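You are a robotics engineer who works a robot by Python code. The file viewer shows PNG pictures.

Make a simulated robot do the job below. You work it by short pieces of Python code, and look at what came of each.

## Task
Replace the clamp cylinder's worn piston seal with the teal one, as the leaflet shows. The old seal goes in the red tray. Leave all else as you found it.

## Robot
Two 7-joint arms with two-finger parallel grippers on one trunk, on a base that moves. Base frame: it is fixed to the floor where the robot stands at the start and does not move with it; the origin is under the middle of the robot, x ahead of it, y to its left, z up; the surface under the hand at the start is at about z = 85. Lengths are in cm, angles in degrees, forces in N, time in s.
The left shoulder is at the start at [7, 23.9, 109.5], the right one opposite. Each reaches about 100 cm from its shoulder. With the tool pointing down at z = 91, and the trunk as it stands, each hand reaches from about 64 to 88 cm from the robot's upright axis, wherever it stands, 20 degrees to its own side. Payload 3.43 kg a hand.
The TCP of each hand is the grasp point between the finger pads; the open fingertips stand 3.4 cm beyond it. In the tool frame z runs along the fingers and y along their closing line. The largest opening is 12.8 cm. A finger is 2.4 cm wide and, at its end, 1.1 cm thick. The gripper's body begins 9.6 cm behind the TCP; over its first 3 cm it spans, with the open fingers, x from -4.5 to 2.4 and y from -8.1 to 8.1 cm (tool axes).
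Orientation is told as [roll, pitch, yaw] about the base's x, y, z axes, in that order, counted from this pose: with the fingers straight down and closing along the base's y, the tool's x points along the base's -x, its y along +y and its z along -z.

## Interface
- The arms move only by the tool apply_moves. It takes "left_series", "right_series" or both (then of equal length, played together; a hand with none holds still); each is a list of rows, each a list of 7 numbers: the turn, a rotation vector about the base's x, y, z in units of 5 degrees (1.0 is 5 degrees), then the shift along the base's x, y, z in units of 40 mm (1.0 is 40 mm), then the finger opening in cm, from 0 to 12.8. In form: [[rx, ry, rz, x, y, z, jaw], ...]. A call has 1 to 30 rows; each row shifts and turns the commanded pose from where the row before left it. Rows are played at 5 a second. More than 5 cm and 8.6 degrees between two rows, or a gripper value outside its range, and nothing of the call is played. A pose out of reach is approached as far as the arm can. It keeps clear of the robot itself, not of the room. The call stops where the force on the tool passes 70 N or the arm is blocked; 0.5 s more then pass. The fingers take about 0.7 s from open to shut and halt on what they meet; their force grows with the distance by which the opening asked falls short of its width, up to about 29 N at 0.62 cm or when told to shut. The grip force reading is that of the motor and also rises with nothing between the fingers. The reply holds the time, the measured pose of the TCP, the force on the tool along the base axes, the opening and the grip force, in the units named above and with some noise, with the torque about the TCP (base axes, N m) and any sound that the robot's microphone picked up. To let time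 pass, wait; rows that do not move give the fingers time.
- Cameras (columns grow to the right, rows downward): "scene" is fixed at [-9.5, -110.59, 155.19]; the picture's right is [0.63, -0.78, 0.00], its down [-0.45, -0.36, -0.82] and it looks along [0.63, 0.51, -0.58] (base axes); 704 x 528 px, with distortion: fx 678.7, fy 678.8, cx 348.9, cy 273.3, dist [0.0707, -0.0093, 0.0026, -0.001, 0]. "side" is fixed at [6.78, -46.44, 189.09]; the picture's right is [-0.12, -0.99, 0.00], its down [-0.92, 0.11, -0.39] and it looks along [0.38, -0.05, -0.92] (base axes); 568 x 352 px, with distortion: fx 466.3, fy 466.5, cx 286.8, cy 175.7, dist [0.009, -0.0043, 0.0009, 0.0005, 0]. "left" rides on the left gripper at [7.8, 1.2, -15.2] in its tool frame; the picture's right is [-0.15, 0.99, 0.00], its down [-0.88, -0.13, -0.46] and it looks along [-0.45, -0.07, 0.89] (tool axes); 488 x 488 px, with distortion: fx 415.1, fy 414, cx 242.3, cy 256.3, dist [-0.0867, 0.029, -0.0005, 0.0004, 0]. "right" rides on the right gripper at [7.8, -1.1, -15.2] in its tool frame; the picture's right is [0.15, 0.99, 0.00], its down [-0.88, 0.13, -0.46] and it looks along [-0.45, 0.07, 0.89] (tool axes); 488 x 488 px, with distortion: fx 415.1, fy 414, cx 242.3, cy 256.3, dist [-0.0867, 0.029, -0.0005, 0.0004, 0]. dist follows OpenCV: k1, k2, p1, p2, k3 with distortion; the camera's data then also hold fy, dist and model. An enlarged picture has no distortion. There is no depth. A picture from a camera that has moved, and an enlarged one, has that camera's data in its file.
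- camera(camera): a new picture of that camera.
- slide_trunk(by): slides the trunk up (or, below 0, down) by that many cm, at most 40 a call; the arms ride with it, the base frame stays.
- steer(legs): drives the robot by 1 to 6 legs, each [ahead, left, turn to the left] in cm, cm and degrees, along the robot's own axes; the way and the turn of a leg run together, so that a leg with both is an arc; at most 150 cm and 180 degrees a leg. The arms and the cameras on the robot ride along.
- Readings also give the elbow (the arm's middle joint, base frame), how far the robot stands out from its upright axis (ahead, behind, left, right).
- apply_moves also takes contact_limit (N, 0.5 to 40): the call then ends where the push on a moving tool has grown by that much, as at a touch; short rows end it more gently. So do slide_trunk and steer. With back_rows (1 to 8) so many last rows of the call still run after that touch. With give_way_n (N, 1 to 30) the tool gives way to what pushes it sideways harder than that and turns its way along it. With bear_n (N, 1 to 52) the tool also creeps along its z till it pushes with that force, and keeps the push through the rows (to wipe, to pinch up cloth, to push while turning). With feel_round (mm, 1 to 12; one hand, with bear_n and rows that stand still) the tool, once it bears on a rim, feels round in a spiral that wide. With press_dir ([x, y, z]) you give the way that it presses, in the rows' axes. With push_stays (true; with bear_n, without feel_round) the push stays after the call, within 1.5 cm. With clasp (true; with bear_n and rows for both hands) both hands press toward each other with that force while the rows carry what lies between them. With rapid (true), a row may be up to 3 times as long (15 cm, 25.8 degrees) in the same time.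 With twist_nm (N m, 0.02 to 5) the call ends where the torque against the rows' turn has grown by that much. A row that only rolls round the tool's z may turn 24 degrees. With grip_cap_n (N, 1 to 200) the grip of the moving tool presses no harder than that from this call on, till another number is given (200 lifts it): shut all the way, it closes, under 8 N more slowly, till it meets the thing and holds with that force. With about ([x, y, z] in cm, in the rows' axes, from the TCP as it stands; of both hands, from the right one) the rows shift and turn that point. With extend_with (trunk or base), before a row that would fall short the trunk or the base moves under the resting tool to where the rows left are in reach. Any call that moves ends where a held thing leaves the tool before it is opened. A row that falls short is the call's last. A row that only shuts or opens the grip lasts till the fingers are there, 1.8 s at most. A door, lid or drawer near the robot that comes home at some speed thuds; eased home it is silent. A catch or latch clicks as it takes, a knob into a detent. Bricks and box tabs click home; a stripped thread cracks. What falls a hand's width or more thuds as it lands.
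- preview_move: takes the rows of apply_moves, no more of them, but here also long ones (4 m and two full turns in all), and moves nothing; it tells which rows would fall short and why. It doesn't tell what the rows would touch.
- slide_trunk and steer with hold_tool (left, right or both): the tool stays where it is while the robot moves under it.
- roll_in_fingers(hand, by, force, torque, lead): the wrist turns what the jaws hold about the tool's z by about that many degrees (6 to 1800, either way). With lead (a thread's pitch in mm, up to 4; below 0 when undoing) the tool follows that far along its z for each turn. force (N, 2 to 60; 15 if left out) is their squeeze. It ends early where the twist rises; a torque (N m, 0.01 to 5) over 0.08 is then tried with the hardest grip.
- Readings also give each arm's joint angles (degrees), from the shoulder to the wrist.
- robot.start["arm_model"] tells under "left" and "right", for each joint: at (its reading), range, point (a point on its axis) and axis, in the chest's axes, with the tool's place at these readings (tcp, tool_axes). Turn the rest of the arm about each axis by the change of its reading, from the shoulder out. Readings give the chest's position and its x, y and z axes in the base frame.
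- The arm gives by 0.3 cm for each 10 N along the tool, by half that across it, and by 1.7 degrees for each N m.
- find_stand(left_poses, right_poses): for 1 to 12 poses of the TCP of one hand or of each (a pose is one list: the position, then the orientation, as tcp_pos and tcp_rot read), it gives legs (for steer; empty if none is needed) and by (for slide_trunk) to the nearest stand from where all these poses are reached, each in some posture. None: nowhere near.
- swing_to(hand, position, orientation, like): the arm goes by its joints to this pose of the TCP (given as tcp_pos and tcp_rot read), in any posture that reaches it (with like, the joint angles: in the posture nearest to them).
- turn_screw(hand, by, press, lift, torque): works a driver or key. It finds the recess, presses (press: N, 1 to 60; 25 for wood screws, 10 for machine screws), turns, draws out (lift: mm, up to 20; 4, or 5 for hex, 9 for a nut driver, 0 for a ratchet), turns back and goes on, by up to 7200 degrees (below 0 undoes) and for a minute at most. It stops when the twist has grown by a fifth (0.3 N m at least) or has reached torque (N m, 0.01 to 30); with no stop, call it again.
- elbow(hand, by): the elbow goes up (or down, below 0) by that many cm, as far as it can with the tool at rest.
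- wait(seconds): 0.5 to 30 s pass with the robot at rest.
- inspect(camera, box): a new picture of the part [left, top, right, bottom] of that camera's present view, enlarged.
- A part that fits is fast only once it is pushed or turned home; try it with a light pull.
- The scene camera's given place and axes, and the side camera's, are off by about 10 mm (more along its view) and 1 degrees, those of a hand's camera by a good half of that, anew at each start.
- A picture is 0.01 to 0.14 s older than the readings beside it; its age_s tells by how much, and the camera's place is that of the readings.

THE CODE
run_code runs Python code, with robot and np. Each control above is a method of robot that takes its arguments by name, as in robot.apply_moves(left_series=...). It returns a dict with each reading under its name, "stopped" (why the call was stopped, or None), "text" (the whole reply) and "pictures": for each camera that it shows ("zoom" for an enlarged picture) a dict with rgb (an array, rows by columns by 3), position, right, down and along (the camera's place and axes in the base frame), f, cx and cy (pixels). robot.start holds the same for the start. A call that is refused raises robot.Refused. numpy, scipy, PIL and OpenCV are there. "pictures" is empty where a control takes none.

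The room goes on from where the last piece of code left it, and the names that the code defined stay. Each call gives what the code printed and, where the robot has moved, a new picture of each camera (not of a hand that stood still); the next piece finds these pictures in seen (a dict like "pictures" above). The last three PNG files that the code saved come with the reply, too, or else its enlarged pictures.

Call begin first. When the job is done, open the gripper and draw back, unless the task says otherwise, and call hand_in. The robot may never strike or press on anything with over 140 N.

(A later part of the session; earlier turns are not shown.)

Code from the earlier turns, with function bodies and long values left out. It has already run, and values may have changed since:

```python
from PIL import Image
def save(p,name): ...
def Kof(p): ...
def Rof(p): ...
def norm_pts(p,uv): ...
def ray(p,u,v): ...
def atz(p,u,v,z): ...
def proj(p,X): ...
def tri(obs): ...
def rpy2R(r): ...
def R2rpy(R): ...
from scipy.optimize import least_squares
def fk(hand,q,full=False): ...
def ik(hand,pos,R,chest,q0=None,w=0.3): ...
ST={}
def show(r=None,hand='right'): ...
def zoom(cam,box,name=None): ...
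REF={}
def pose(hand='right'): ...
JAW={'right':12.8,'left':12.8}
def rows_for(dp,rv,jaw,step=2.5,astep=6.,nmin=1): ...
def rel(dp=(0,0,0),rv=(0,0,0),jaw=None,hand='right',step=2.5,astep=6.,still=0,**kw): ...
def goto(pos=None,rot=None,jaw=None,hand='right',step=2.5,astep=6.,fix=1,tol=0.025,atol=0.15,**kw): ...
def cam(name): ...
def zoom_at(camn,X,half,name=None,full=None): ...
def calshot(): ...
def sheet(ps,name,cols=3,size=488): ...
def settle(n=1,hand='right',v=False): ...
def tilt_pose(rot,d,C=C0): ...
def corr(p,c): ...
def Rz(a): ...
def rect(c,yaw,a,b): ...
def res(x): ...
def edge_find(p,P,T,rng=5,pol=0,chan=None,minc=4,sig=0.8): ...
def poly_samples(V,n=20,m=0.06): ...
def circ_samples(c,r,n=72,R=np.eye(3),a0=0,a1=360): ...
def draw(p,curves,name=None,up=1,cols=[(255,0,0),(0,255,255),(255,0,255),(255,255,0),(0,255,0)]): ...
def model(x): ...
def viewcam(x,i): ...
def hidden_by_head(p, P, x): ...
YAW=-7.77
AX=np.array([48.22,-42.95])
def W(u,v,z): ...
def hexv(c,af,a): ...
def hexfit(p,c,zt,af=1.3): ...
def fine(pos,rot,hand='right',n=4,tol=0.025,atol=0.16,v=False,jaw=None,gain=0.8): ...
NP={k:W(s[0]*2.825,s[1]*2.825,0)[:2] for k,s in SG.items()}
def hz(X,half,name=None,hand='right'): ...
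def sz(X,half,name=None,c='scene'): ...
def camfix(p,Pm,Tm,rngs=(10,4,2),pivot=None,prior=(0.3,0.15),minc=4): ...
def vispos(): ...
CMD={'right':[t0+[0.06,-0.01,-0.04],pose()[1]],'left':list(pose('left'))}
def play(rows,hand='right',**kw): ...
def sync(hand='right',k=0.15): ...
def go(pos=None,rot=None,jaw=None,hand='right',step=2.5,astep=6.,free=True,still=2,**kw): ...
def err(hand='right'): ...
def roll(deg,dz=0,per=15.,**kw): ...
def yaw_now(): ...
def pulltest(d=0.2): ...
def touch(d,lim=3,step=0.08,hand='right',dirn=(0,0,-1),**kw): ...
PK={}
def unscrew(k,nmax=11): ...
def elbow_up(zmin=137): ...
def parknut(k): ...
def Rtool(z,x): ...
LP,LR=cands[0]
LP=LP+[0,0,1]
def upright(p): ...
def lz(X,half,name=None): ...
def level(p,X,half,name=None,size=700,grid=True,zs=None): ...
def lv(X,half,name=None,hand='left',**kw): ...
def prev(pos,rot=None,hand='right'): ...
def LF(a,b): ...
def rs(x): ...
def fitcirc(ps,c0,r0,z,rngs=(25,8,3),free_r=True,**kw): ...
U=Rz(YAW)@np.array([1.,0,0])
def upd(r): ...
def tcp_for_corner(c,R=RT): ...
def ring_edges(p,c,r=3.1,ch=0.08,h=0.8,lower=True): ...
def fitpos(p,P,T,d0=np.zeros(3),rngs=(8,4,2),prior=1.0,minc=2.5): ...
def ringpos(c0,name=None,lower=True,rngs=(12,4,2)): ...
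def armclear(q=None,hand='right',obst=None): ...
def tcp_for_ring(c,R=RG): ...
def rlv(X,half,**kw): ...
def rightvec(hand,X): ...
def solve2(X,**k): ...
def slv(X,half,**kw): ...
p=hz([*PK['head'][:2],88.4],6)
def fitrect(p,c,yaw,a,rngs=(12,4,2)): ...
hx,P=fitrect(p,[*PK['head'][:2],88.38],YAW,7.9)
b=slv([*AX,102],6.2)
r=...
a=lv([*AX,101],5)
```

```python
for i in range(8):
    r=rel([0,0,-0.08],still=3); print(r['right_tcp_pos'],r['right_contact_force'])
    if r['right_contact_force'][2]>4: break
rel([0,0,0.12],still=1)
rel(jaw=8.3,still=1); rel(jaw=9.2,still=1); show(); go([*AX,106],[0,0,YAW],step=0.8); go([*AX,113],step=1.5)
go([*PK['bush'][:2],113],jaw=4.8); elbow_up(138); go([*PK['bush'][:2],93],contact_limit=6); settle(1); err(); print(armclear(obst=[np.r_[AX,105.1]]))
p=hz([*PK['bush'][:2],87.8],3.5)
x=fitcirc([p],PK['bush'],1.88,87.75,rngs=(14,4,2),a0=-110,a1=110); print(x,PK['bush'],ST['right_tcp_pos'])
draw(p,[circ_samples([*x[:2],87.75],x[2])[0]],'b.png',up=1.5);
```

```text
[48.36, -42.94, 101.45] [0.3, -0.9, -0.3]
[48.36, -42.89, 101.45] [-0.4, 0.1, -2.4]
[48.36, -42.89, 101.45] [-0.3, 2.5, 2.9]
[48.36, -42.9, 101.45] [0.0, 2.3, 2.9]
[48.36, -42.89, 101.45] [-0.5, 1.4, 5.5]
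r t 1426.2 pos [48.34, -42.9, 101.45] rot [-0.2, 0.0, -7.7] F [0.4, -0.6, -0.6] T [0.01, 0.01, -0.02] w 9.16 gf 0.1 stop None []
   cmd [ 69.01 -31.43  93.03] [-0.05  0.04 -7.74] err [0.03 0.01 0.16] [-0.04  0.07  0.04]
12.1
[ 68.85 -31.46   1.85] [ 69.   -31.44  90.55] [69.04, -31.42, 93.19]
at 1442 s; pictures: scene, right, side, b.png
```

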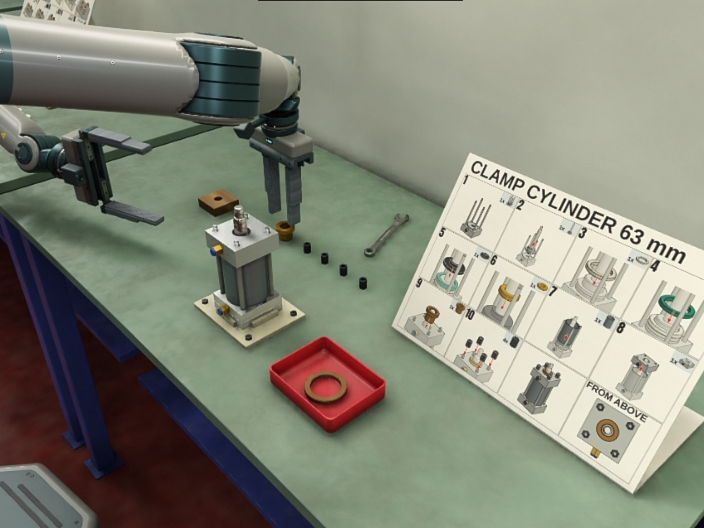

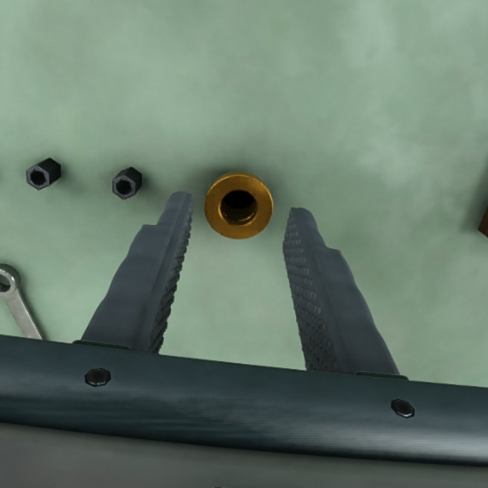

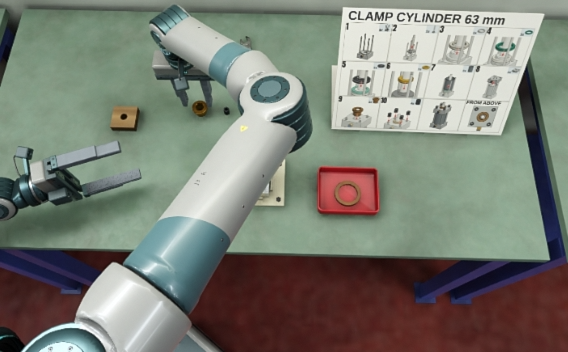

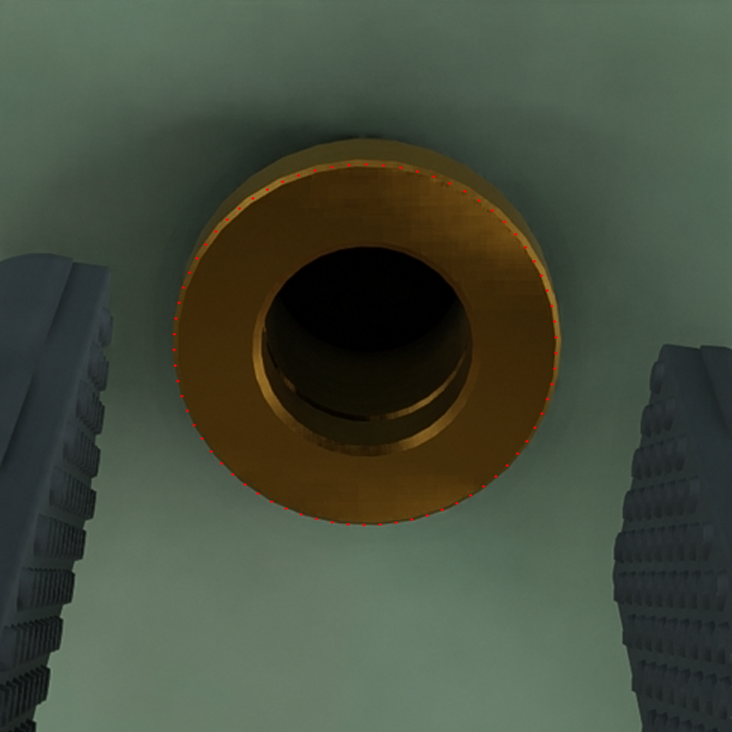

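```python
r=go([68.9,-31.45,90.55],step=0.5,contact_limit=4); show()
rel(jaw=4.2,still=1); rel(jaw=0,still=6,grip_cap_n=6); rel(jaw=0,still=3,grip_cap_n=15); show(); zb=ST['right_tcp_pos'][2]-85
r=touch(2,lim=6,step=0.3,dirn=(0,0,1)); settle(1); show()
go([None,None,114]); go([*AX,114]); go([*AX,105.6+zb]); settle(1); err()
a=lv([*AX,105],4); b=slv([*AX,105],4); sheet([a,b],'a.png',2,700)
```

```text
r t 1443.9 pos [68.83, -31.31, 90.52] rot [-0.1, 0.1, -7.7] F [-1.1, 0.5, 0.0] T [0.02, -0.02, 0.0] w 4.79 gf 0.0 stop None []
r t 1447.8 pos [68.86, -31.27, 90.53] rot [-0.3, 0.1, -7.7] F [-0.9, -0.3, 2.6] T [0.04, 0.06, 0.01] w 3.75 gf 14.7 stop None []
r t 1450.4 pos [68.84, -31.32, 92.45] rot [-0.3, 0.1, -7.7] F [-0.5, 0.1, -0.9] T [-0.01, -0.02, 0.0] w 3.75 gf 13.7 stop None []
   cmd [ 48.22 -42.97 111.12] [-0.14  0.07 -7.72] err [-0.   -0.08 -0.08] [-0.16  0.05  0.02]
at 1457 s; pictures: scene, right, side, a.png
```

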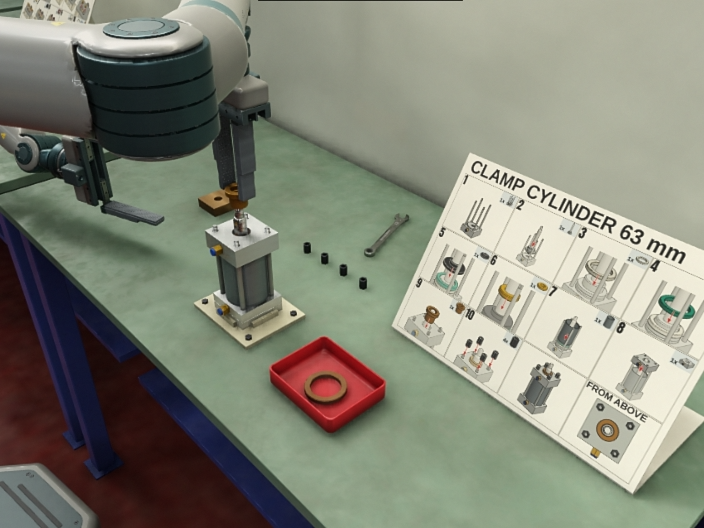

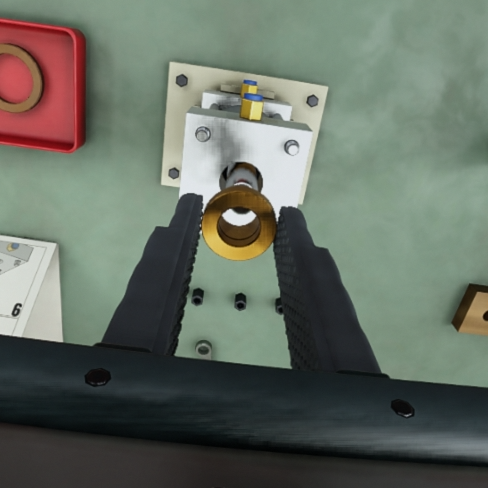

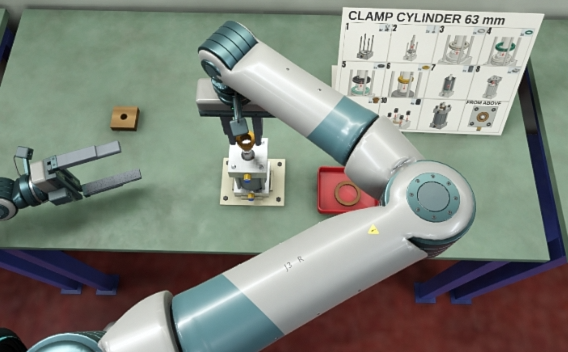

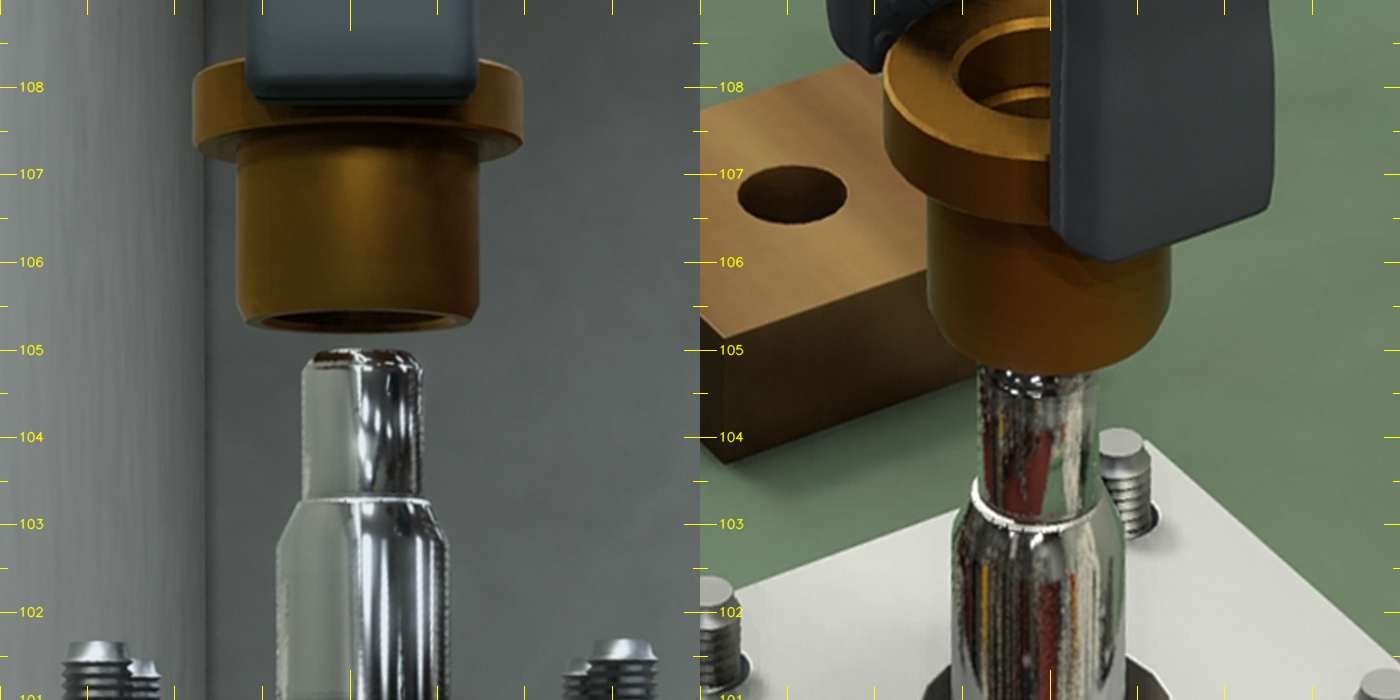

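```python
rel([-0.02,0.03,0])
r=touch(3.6,lim=3.5,step=0.13); settle(1); show()
if not r['stopped']:
    r=touch(2.4,lim=3.5,step=0.08); settle(1); show()
if not r['stopped']:
    r=touch(1.3,lim=3.5,step=0.07); settle(1); show()
a=lv([*AX,101],5); sheet([REF['lv_top'],a],'a.png',2,700); err()
```

```text
r t 1463.6 pos [48.28, -42.82, 107.48] rot [-0.3, 0.1, -7.7] F [0.3, -0.4, -1.2] T [0.0, 0.03, -0.01] w 3.75 gf 13.9 stop None []
r t 1470.5 pos [48.19, -42.92, 105.07] rot [-0.3, 0.0, -7.7] F [1.2, 0.4, -0.1] T [-0.02, -0.07, -0.02] w 3.75 gf 13.9 stop None []
STOPPED: stopped in row 14 (right hand): the force on the tool changed by as much as was asked; the commanded pose now lies on the row's line, as far along as the tool got
r t 1474.2 pos [48.24, -42.94, 104.43] rot [-0.2, 0.0, -7.7] F [-0.4, -0.7, -0.6] T [0.03, 0.01, -0.01] w 3.75 gf 13.7 stop None []
   cmd [ 48.2  -42.94 104.43] [-0.14  0.07 -7.72] err [ 0.04 -0.   -0.  ] [-0.07 -0.06  0.02]
at 1474 s; pictures: scene, right, side, a.png
```

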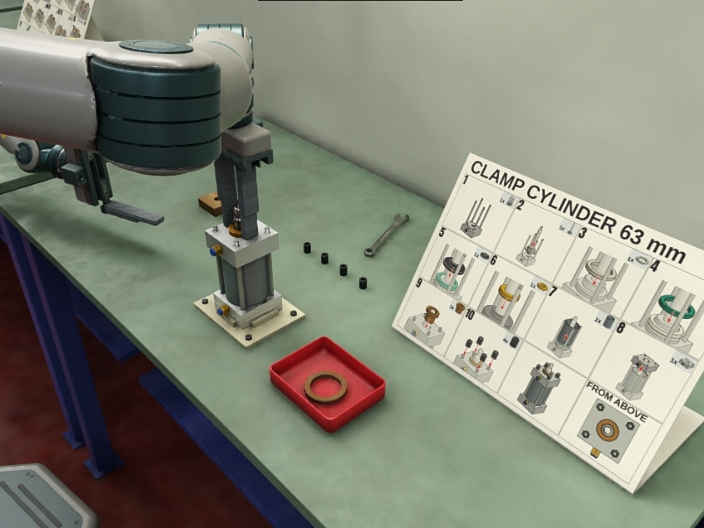

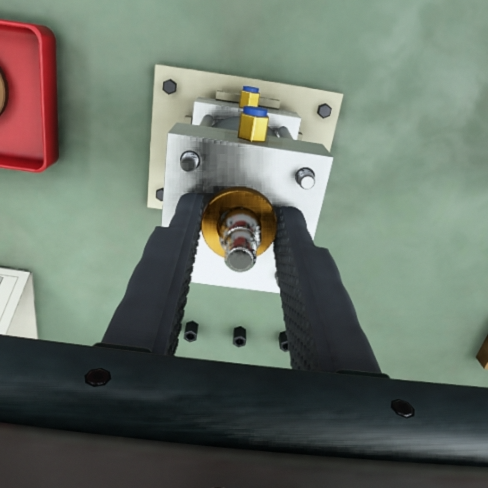

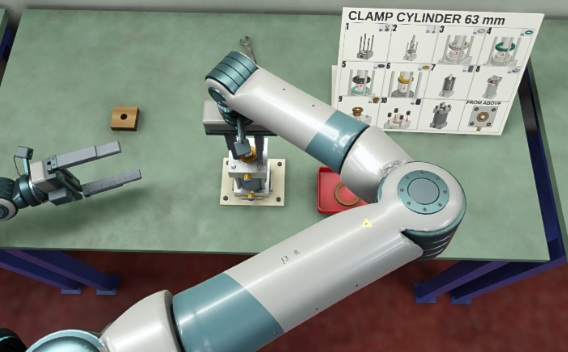

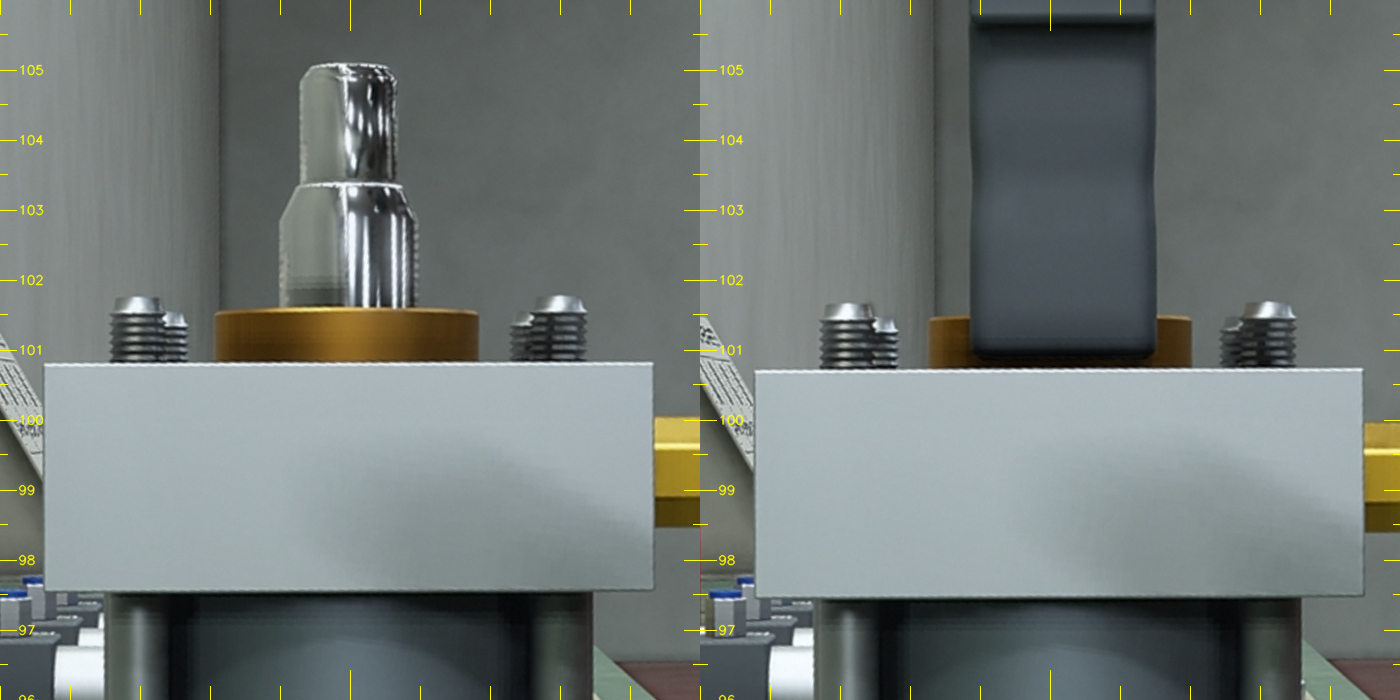

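```python
for i in range(4):
    r=rel([0,0,-0.07],still=3)
    if r['right_contact_force'][2]>3: break
show(); rel([0,0,0.1],still=1)
rel(jaw=4.1,still=1); rel(jaw=4.7,still=1); go([*AX,107],[0,0,YAW],step=0.8); go([*AX,113],step=1.5)
sheet([REF['lv_top'],lv([*AX,101],5)],'c.png',2,700)
ZN={}
def fetchnut(k):
    go([None,None,113]); go([*PK[k],113],[0,0,-8],jaw=2.3,astep=8); elbow_up(138); go([*PK[k],91.2],contact_limit=6); settle(1)
    p=hz([*PK[k],86.8],2.2)
    hv=hexv([*PK[k],86.78],1.3,22); P,T=poly_samples(hv,8,0.15)
    x=np.zeros(2)
    for rg in(22,6,2):
        sel=np.array([ ((hv[i]+hv[(i+1)%6])/2-np.r_[PK[k],86.78])@U>-0.2 for i in range(6)]).repeat(8)
        uv,n,ok=edge_find(p,P[sel]+np.r_[x,0],T[sel],rng=rg,minc=5)
        x=least_squares(lambda x:((proj(p,P[sel][ok]+np.r_[x,0])-uv[ok])*n[ok]).sum(1),x,loss='cauchy',f_scale=rg/4).x
    print('nut offset',x,'clear',armclear(obst=[np.r_[AX,105.1]]))
    im=draw(p,[P+np.r_[x,0]])
    if np.linalg.norm(x)>0.35: return im,False
    r=go([*(PK[k]+0.8*x),89.35],step=0.4,contact_limit=4)
    if r['stopped']: return im,False
    rel(jaw=1.7,still=1); rel(jaw=0,still=6,grip_cap_n=6); rel(jaw=0,still=3,grip_cap_n=25); show(); ZN[k]=ST['right_tcp_pos'][2]-85
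    if abs(ST['right_grip_width']-1.25)>0.1: return im,False
    touch(2.4,lim=6,step=0.4,dirn=(0,0,1)); go([None,None,113]); return im,True
def overstud(k):
    go([*NP[k],113],[0,0,112],astep=8); go([*NP[k],108.5]); r=go([*NP[k],102.0+ZN[k]],step=0.4,contact_limit=3); settle(1); err()
def nutview(k,z=102):
    X=[*NP[k],z]; return [lv(X,2,size=500),slv(X,2,size=500),level(hz(X,2.2),X,1.8,size=500)]
im,ok=fetchnut('A'); Image.fromarray(im).save('b.png')
if ok: overstud('A'); sheet(nutview('A'),'a.png',3,500)
```

```text
r t 1476.0 pos [48.31, -42.93, 104.34] rot [0.0, 0.0, -7.7] F [-0.4, -0.2, 3.8] T [0.05, -0.02, 0.0] w 3.75 gf 14.3 stop None []
nut offset [-0.21  0.03] clear 13.3
r t 1501.1 pos [66.01, -53.04, 89.46] rot [0.2, 0.0, -7.9] F [-0.9, -0.2, 0.1] T [0.04, -0.01, -0.01] w 1.23 gf 20.7 stop None []
   cmd [ 45.04 -45.36 106.46] [  0.02  -0.08 111.9 ] err [-0.02  0.03  0.03] [ 0.12  0.02 -0.2 ]
at 1512 s; pictures: scene, right, side, c.png, b.png, a.png
```

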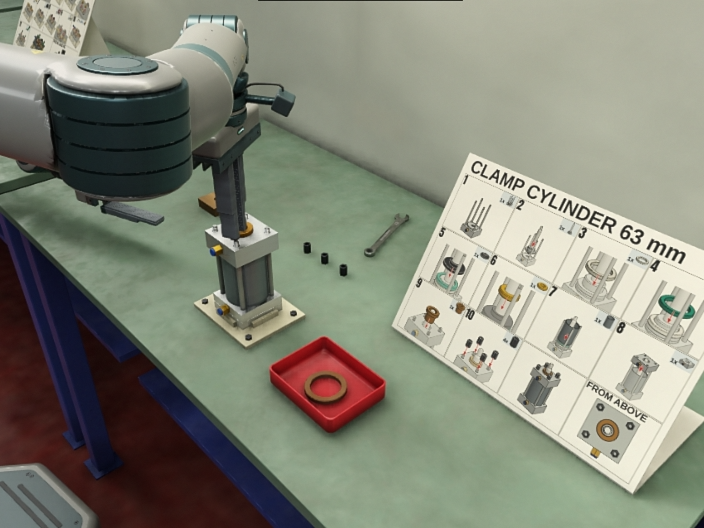

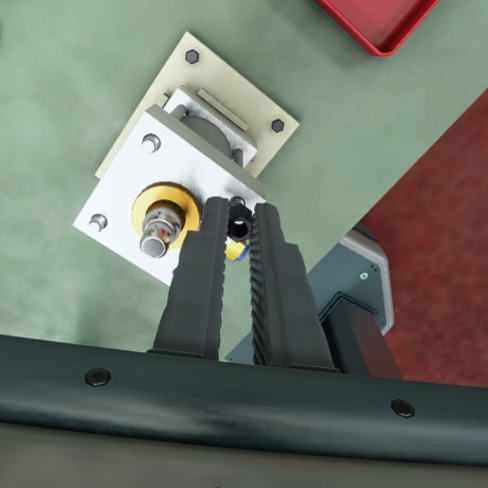

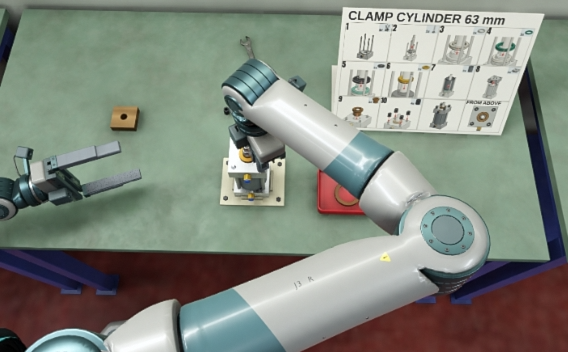

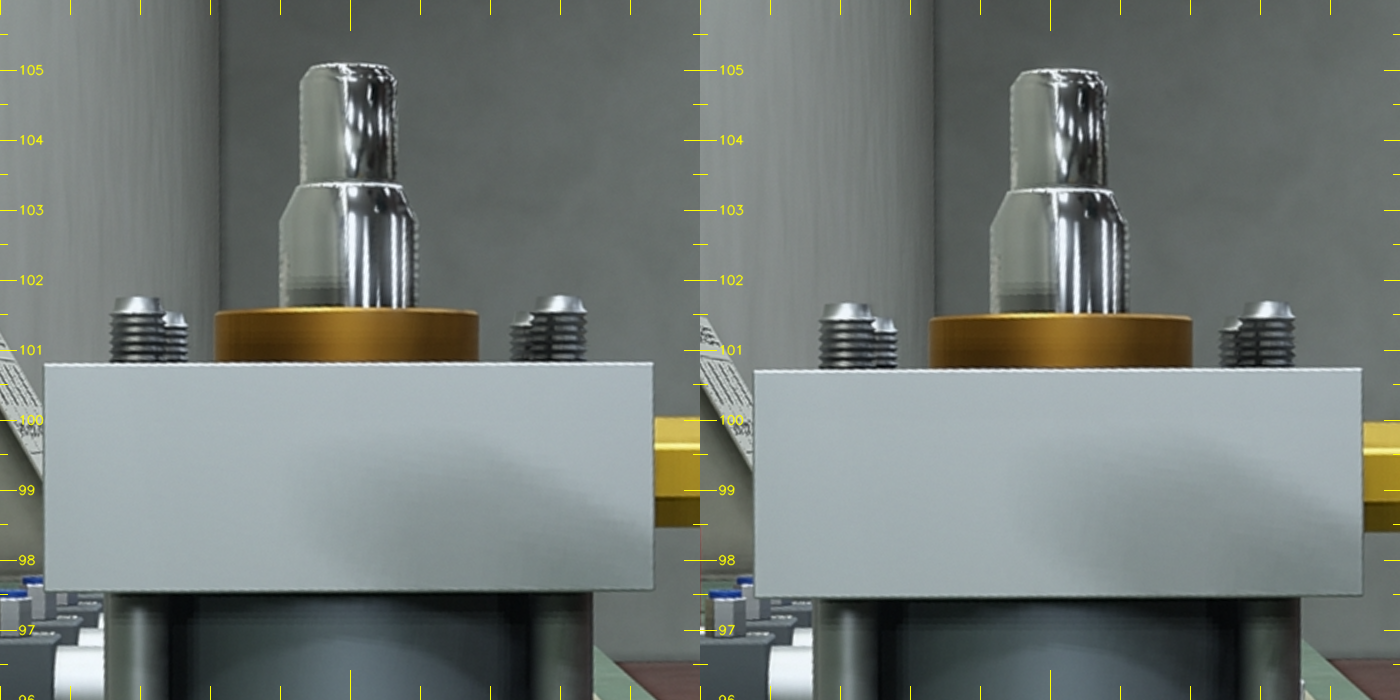

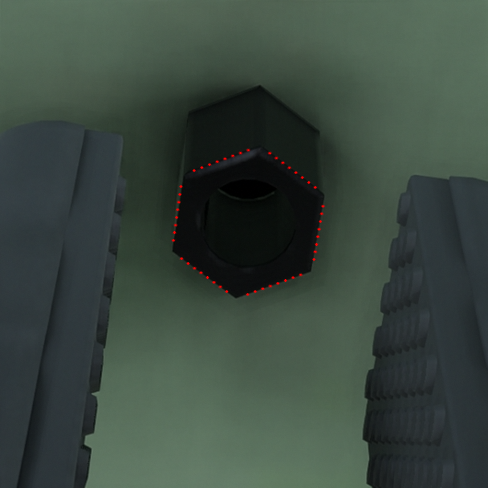

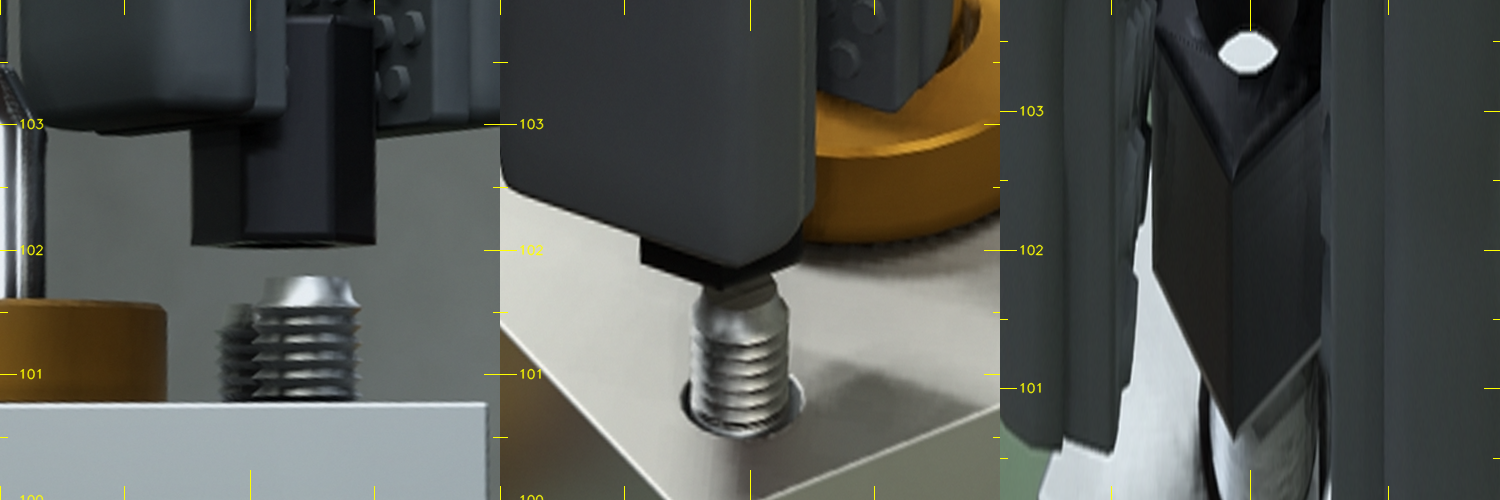

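```python
k='A'; d=solve2([*NP[k],102],left=-0.125,scene=0.15,right=0.19); print(d)
rel(d,still=2); settle(1); v1=nutview(k)
r=touch(1.2,lim=2.5,step=0.06); settle(1); show(); err()
sheet(v1+nutview(k),'a.png',3,500)
```

```text
[0.18 0.03 0.  ]
STOPPED: stopped in row 16 (right hand): the force on the tool changed by as much as was asked; the commanded pose now lies on the row's line, as far along as the tool got
r t 1517.8 pos [45.16, -45.36, 105.49] rot [0.2, -0.2, 111.7] F [-1.5, 0.2, -0.8] T [-0.02, 0.01, 0.02] w 1.22 gf 20.4 stop None []
   cmd [ 45.21 -45.33 105.49] [  0.02  -0.08 111.9 ] err [-0.05 -0.03  0.  ] [ 0.05  0.21 -0.19]
at 1518 s; pictures: scene, right, side, a.png
```

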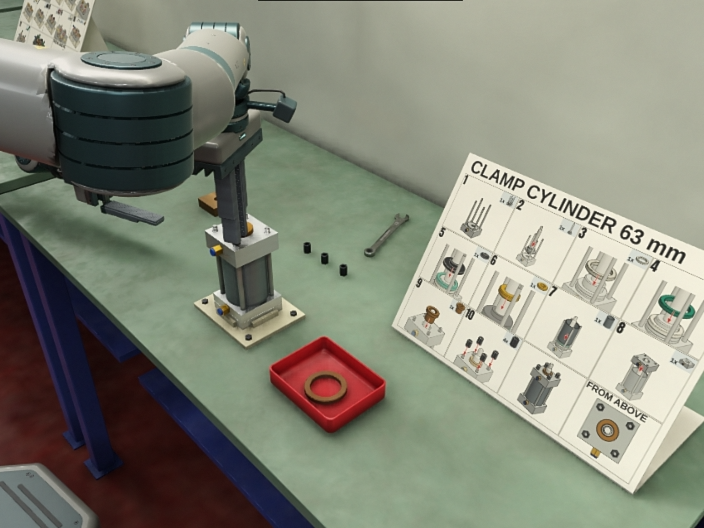

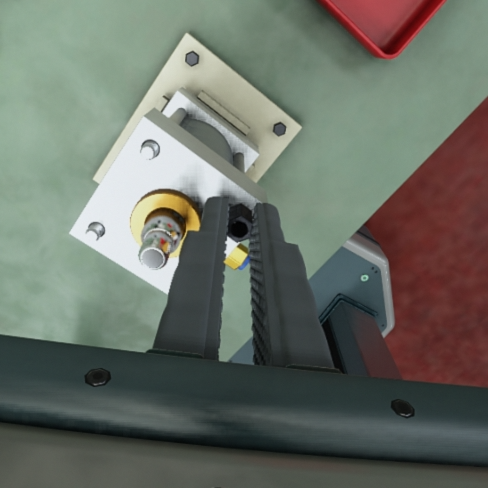

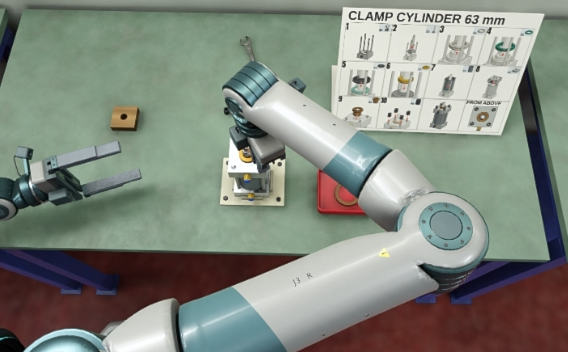

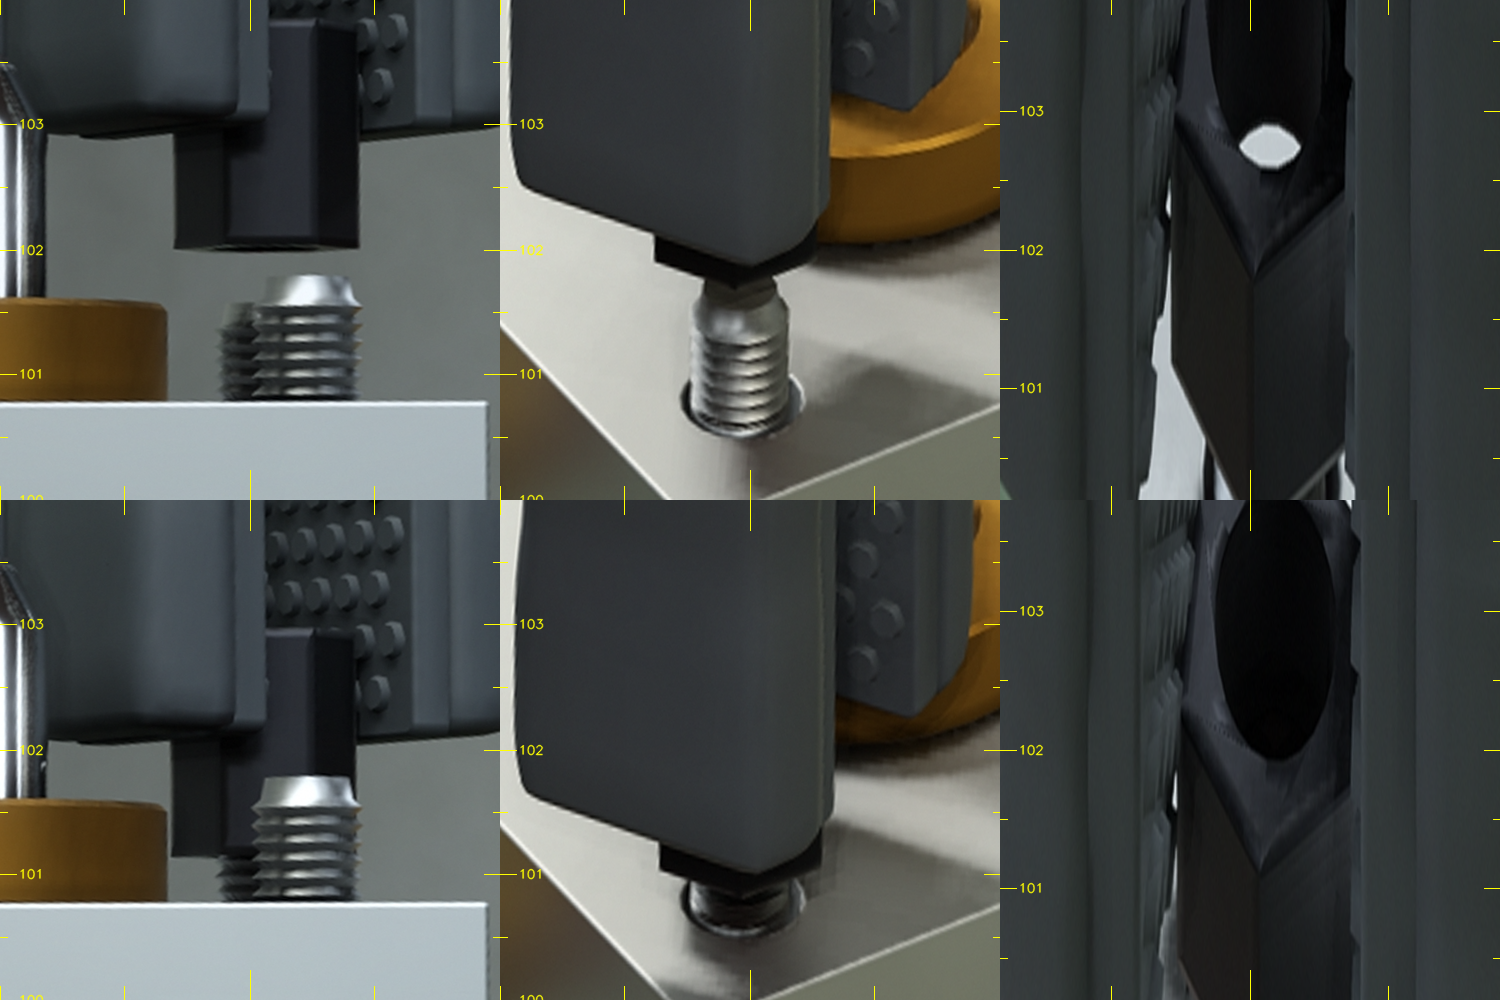

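```python
def cw(deg,dz,dxy=(0,0),per=12.,**kw):
    n=int(np.ceil(abs(deg)/per-1e-9)); j=JAW['right']
    return play([[0,0,-deg/n/5,dxy[0]/n/4,dxy[1]/n/4,dz/n/4,j]]*n+[[0,0,0,0,0,0,j]]*3,**kw)
NC={k:NP[k]+[0.05,0] for k in NP}
rel([0,0,-0.1],still=3); show()
r=cw(180,-0.0625,NC[k]-CMD['right'][0][:2],twist_nm=0.15); show(); err()
f=pulltest(0.25); 
if f>-2.5: f=pulltest(0.15); rel([0,0,-0.15])
rel([0,0,-0.25],still=3); show()
sheet(nutview(k),'a.png',3,500)
```

```text
r t 1518.7 pos [45.16, -45.37, 105.49] rot [0.1, -0.2, 111.7] F [-2.5, 0.5, 0.5] T [-0.02, 0.06, 0.01] w 1.22 gf 19.7 stop None []
r t 1523.0 pos [44.96, -45.45, 105.52] rot [0.1, -0.2, -67.9] F [2.9, 0.8, 1.4] T [0.02, -0.03, -0.04] w 1.22 gf 20.5 stop None []
   cmd [ 45.09 -45.37 105.33] [  0.02  -0.08 -68.1 ] err [-0.13 -0.08  0.19] [-0.09 -0.12  0.21]
   pull: F 1.4 -> -7.9, z 105.52 -> 105.52
r t 1524.9 pos [44.96, -45.45, 105.52] rot [0.1, -0.2, -67.9] F [3.0, 0.7, 0.3] T [0.0, 0.0, 0.01] w 1.23 gf 20.8 stop None []
at 1525 s; pictures: scene, right, side, a.png
```

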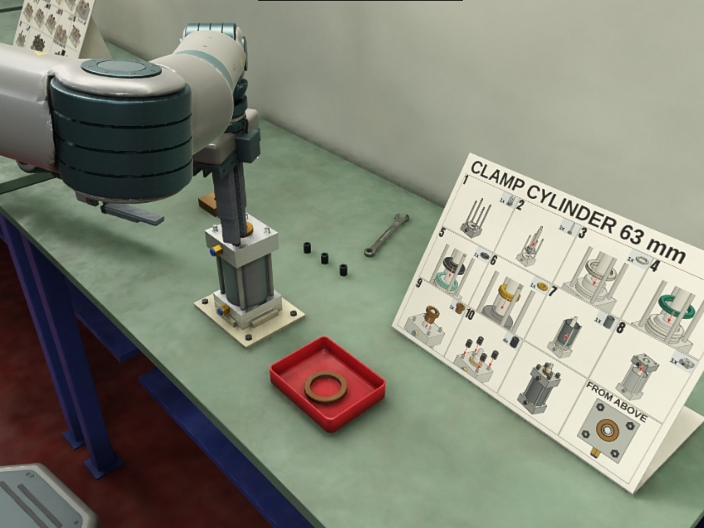

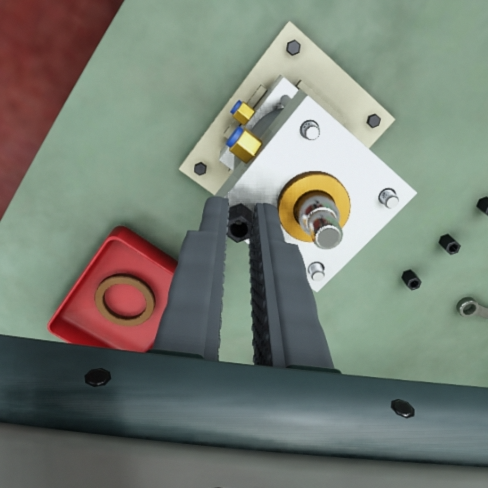

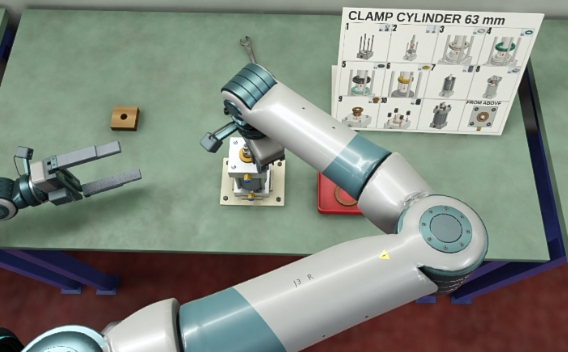

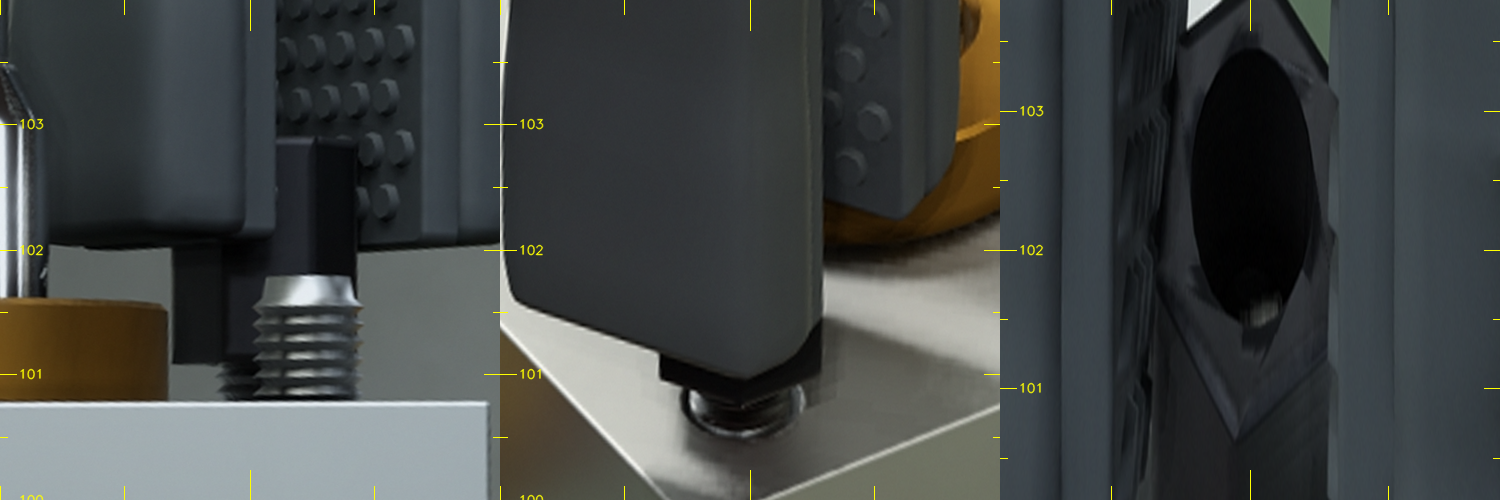

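```python
import inspect as _i
r=robot.wait(seconds=0.5); print(r['text'])
print(CMD['right'][0])
sheet(nutview('A'),'a.png',3,500)
```

```text
time_s: 1525.4
left_tcp_pos: [49.87, -14.8, 98.85]
left_tcp_rot: [90.2, -0.3, -168.0]
left_contact_force: [-0.4, -0.2, 0.4]
left_mean force: [0.13, 0.52, 0.45]
left_torque: [0.04, -0.02, -0.05]
left_grip_width: 12.79
left_finger_force: 0.0
left_joint angles: [57.6, 24.9, -106.0, 100.8, -102.4, -22.5, 67.2]
left_elbow: [40.51, 39.02, 112.88]
right_tcp_pos: [44.96, -45.45, 105.52]
right_tcp_rot: [0.1, -0.2, -67.9]
right_contact_force: [2.7, 0.8, 1.1]
right_mean force: [2.79, 1.08, 0.18]
right_torque: [-0.01, -0.03, 0.02]
right_grip_width: 1.22
right_finger_force: 19.8
right_joint angles: [83.5, 79.6, -92.2, 122.3, 83.9, -83.1, 111.1]
right_elbow: [17.52, -65.43, 133.36]
trunk travel left (down, up): [-82.9, 11.1]
robot x, y, heading: [0.17, 0.03, -0.0]
stands out: [56.1, 29.9, 46.4, 73.1]
chest position: [0.47, -0.16, 134.95]
chest axes: [[1.0, 0.0, -0.0036], [0.0, 1.0, 0.0013], [0.0036, -0.0013, 1.0]]
[ 45.09 -45.37 105.33]
at 1525 s; pictures: scene, side, a.png
```

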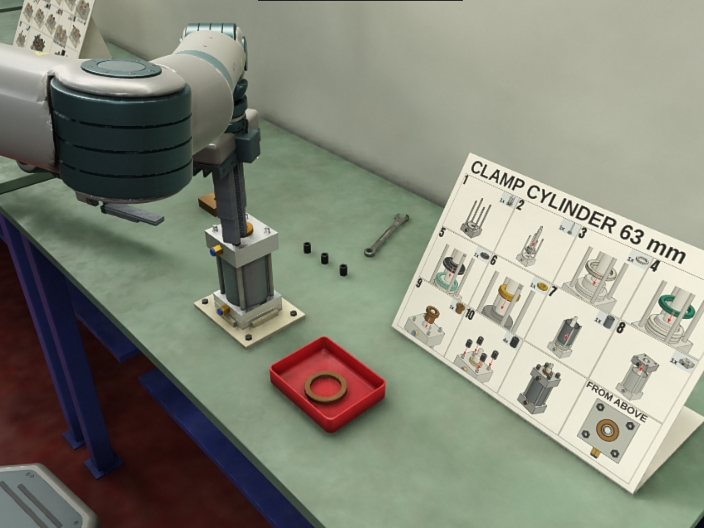

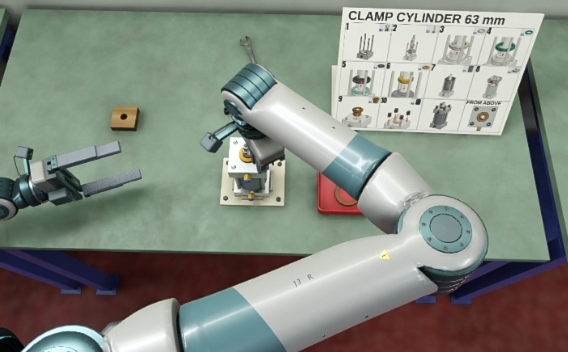

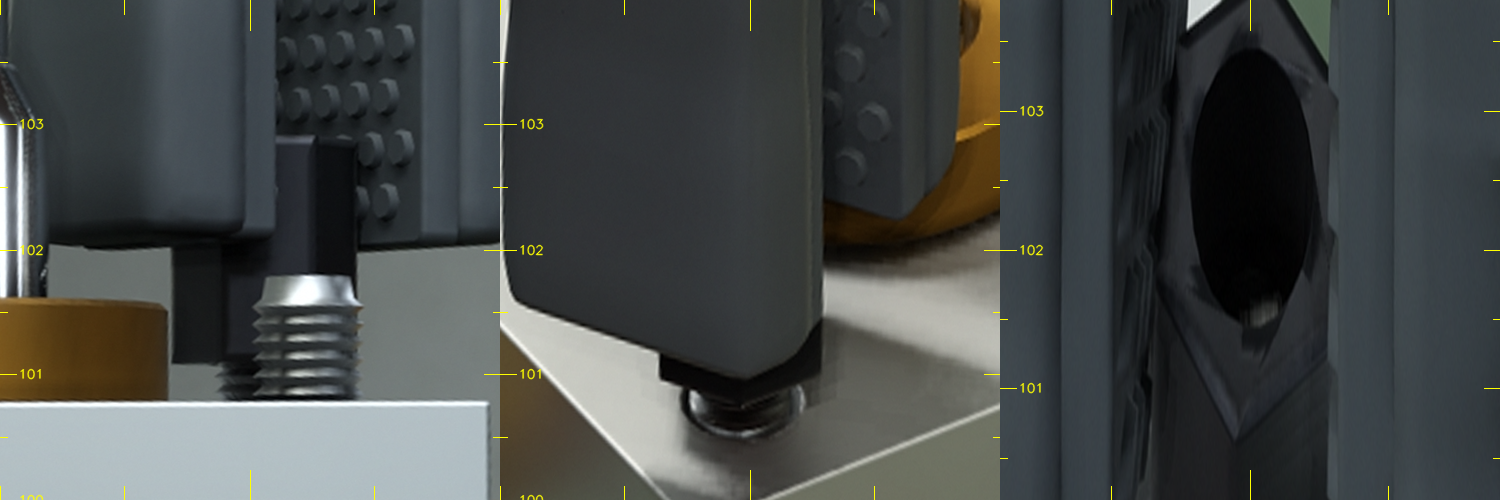

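```python
def stroke(k,z=105.3,tw=0.15,deg=180,y0=112,dxy=(0,0)):
    rel(jaw=2.1,still=1)
    y=ST['right_tcp_rot'][2]
    d=(y0-y)
    if abs(d)>20: roll(d)
    sync(k=0.5)
    go([*(NC[k]+np.array(dxy)),z],[0,0,y0],still=1)
    r=rel(jaw=0,still=3)
    print(' grip w %.2f F'%ST['right_grip_width'],ST['right_contact_force'],'T',ST['right_torque'],ST['right_tcp_pos'])
    r=cw(deg,-0.125*deg/360,twist_nm=tw)
    print(' cw:',r['stopped'],'w %.2f F'%ST['right_grip_width'],ST['right_contact_force'],'T',ST['right_torque'],ST['right_tcp_pos'],ST['right_tcp_rot'])
    return r
for i in range(3):
    r=stroke('A')
    if r['stopped']: break
sheet(nutview('A'),'a.png',3,500)
```

```text
grip w 1.22 F [0.6, -1.5, 2.0] T [-0.02, 0.01, -0.02] [45.09, -45.32, 105.4]
 cw: None w 1.22 F [-0.5, -1.7, -0.5] T [-0.06, -0.06, 0.0] [45.06, -45.43, 105.38] [0.0, -0.1, -67.8]
 grip w 1.22 F [-2.3, 0.8, 0.7] T [-0.01, -0.03, 0.04] [45.06, -45.39, 105.39]
 cw: None w 1.22 F [-1.4, 1.1, -0.2] T [-0.03, -0.03, 0.01] [45.08, -45.46, 105.33] [0.0, 0.0, -67.8]
 grip w 1.22 F [-1.6, 0.5, 1.9] T [0.03, -0.01, 0.02] [45.13, -45.37, 105.36]
 cw: None w 1.22 F [-0.5, -2.4, -1.0] T [-0.07, -0.06, 0.05] [45.03, -45.39, 105.29] [-0.1, -0.3, -67.8]
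at 1554 s; pictures: scene, side, a.png
```

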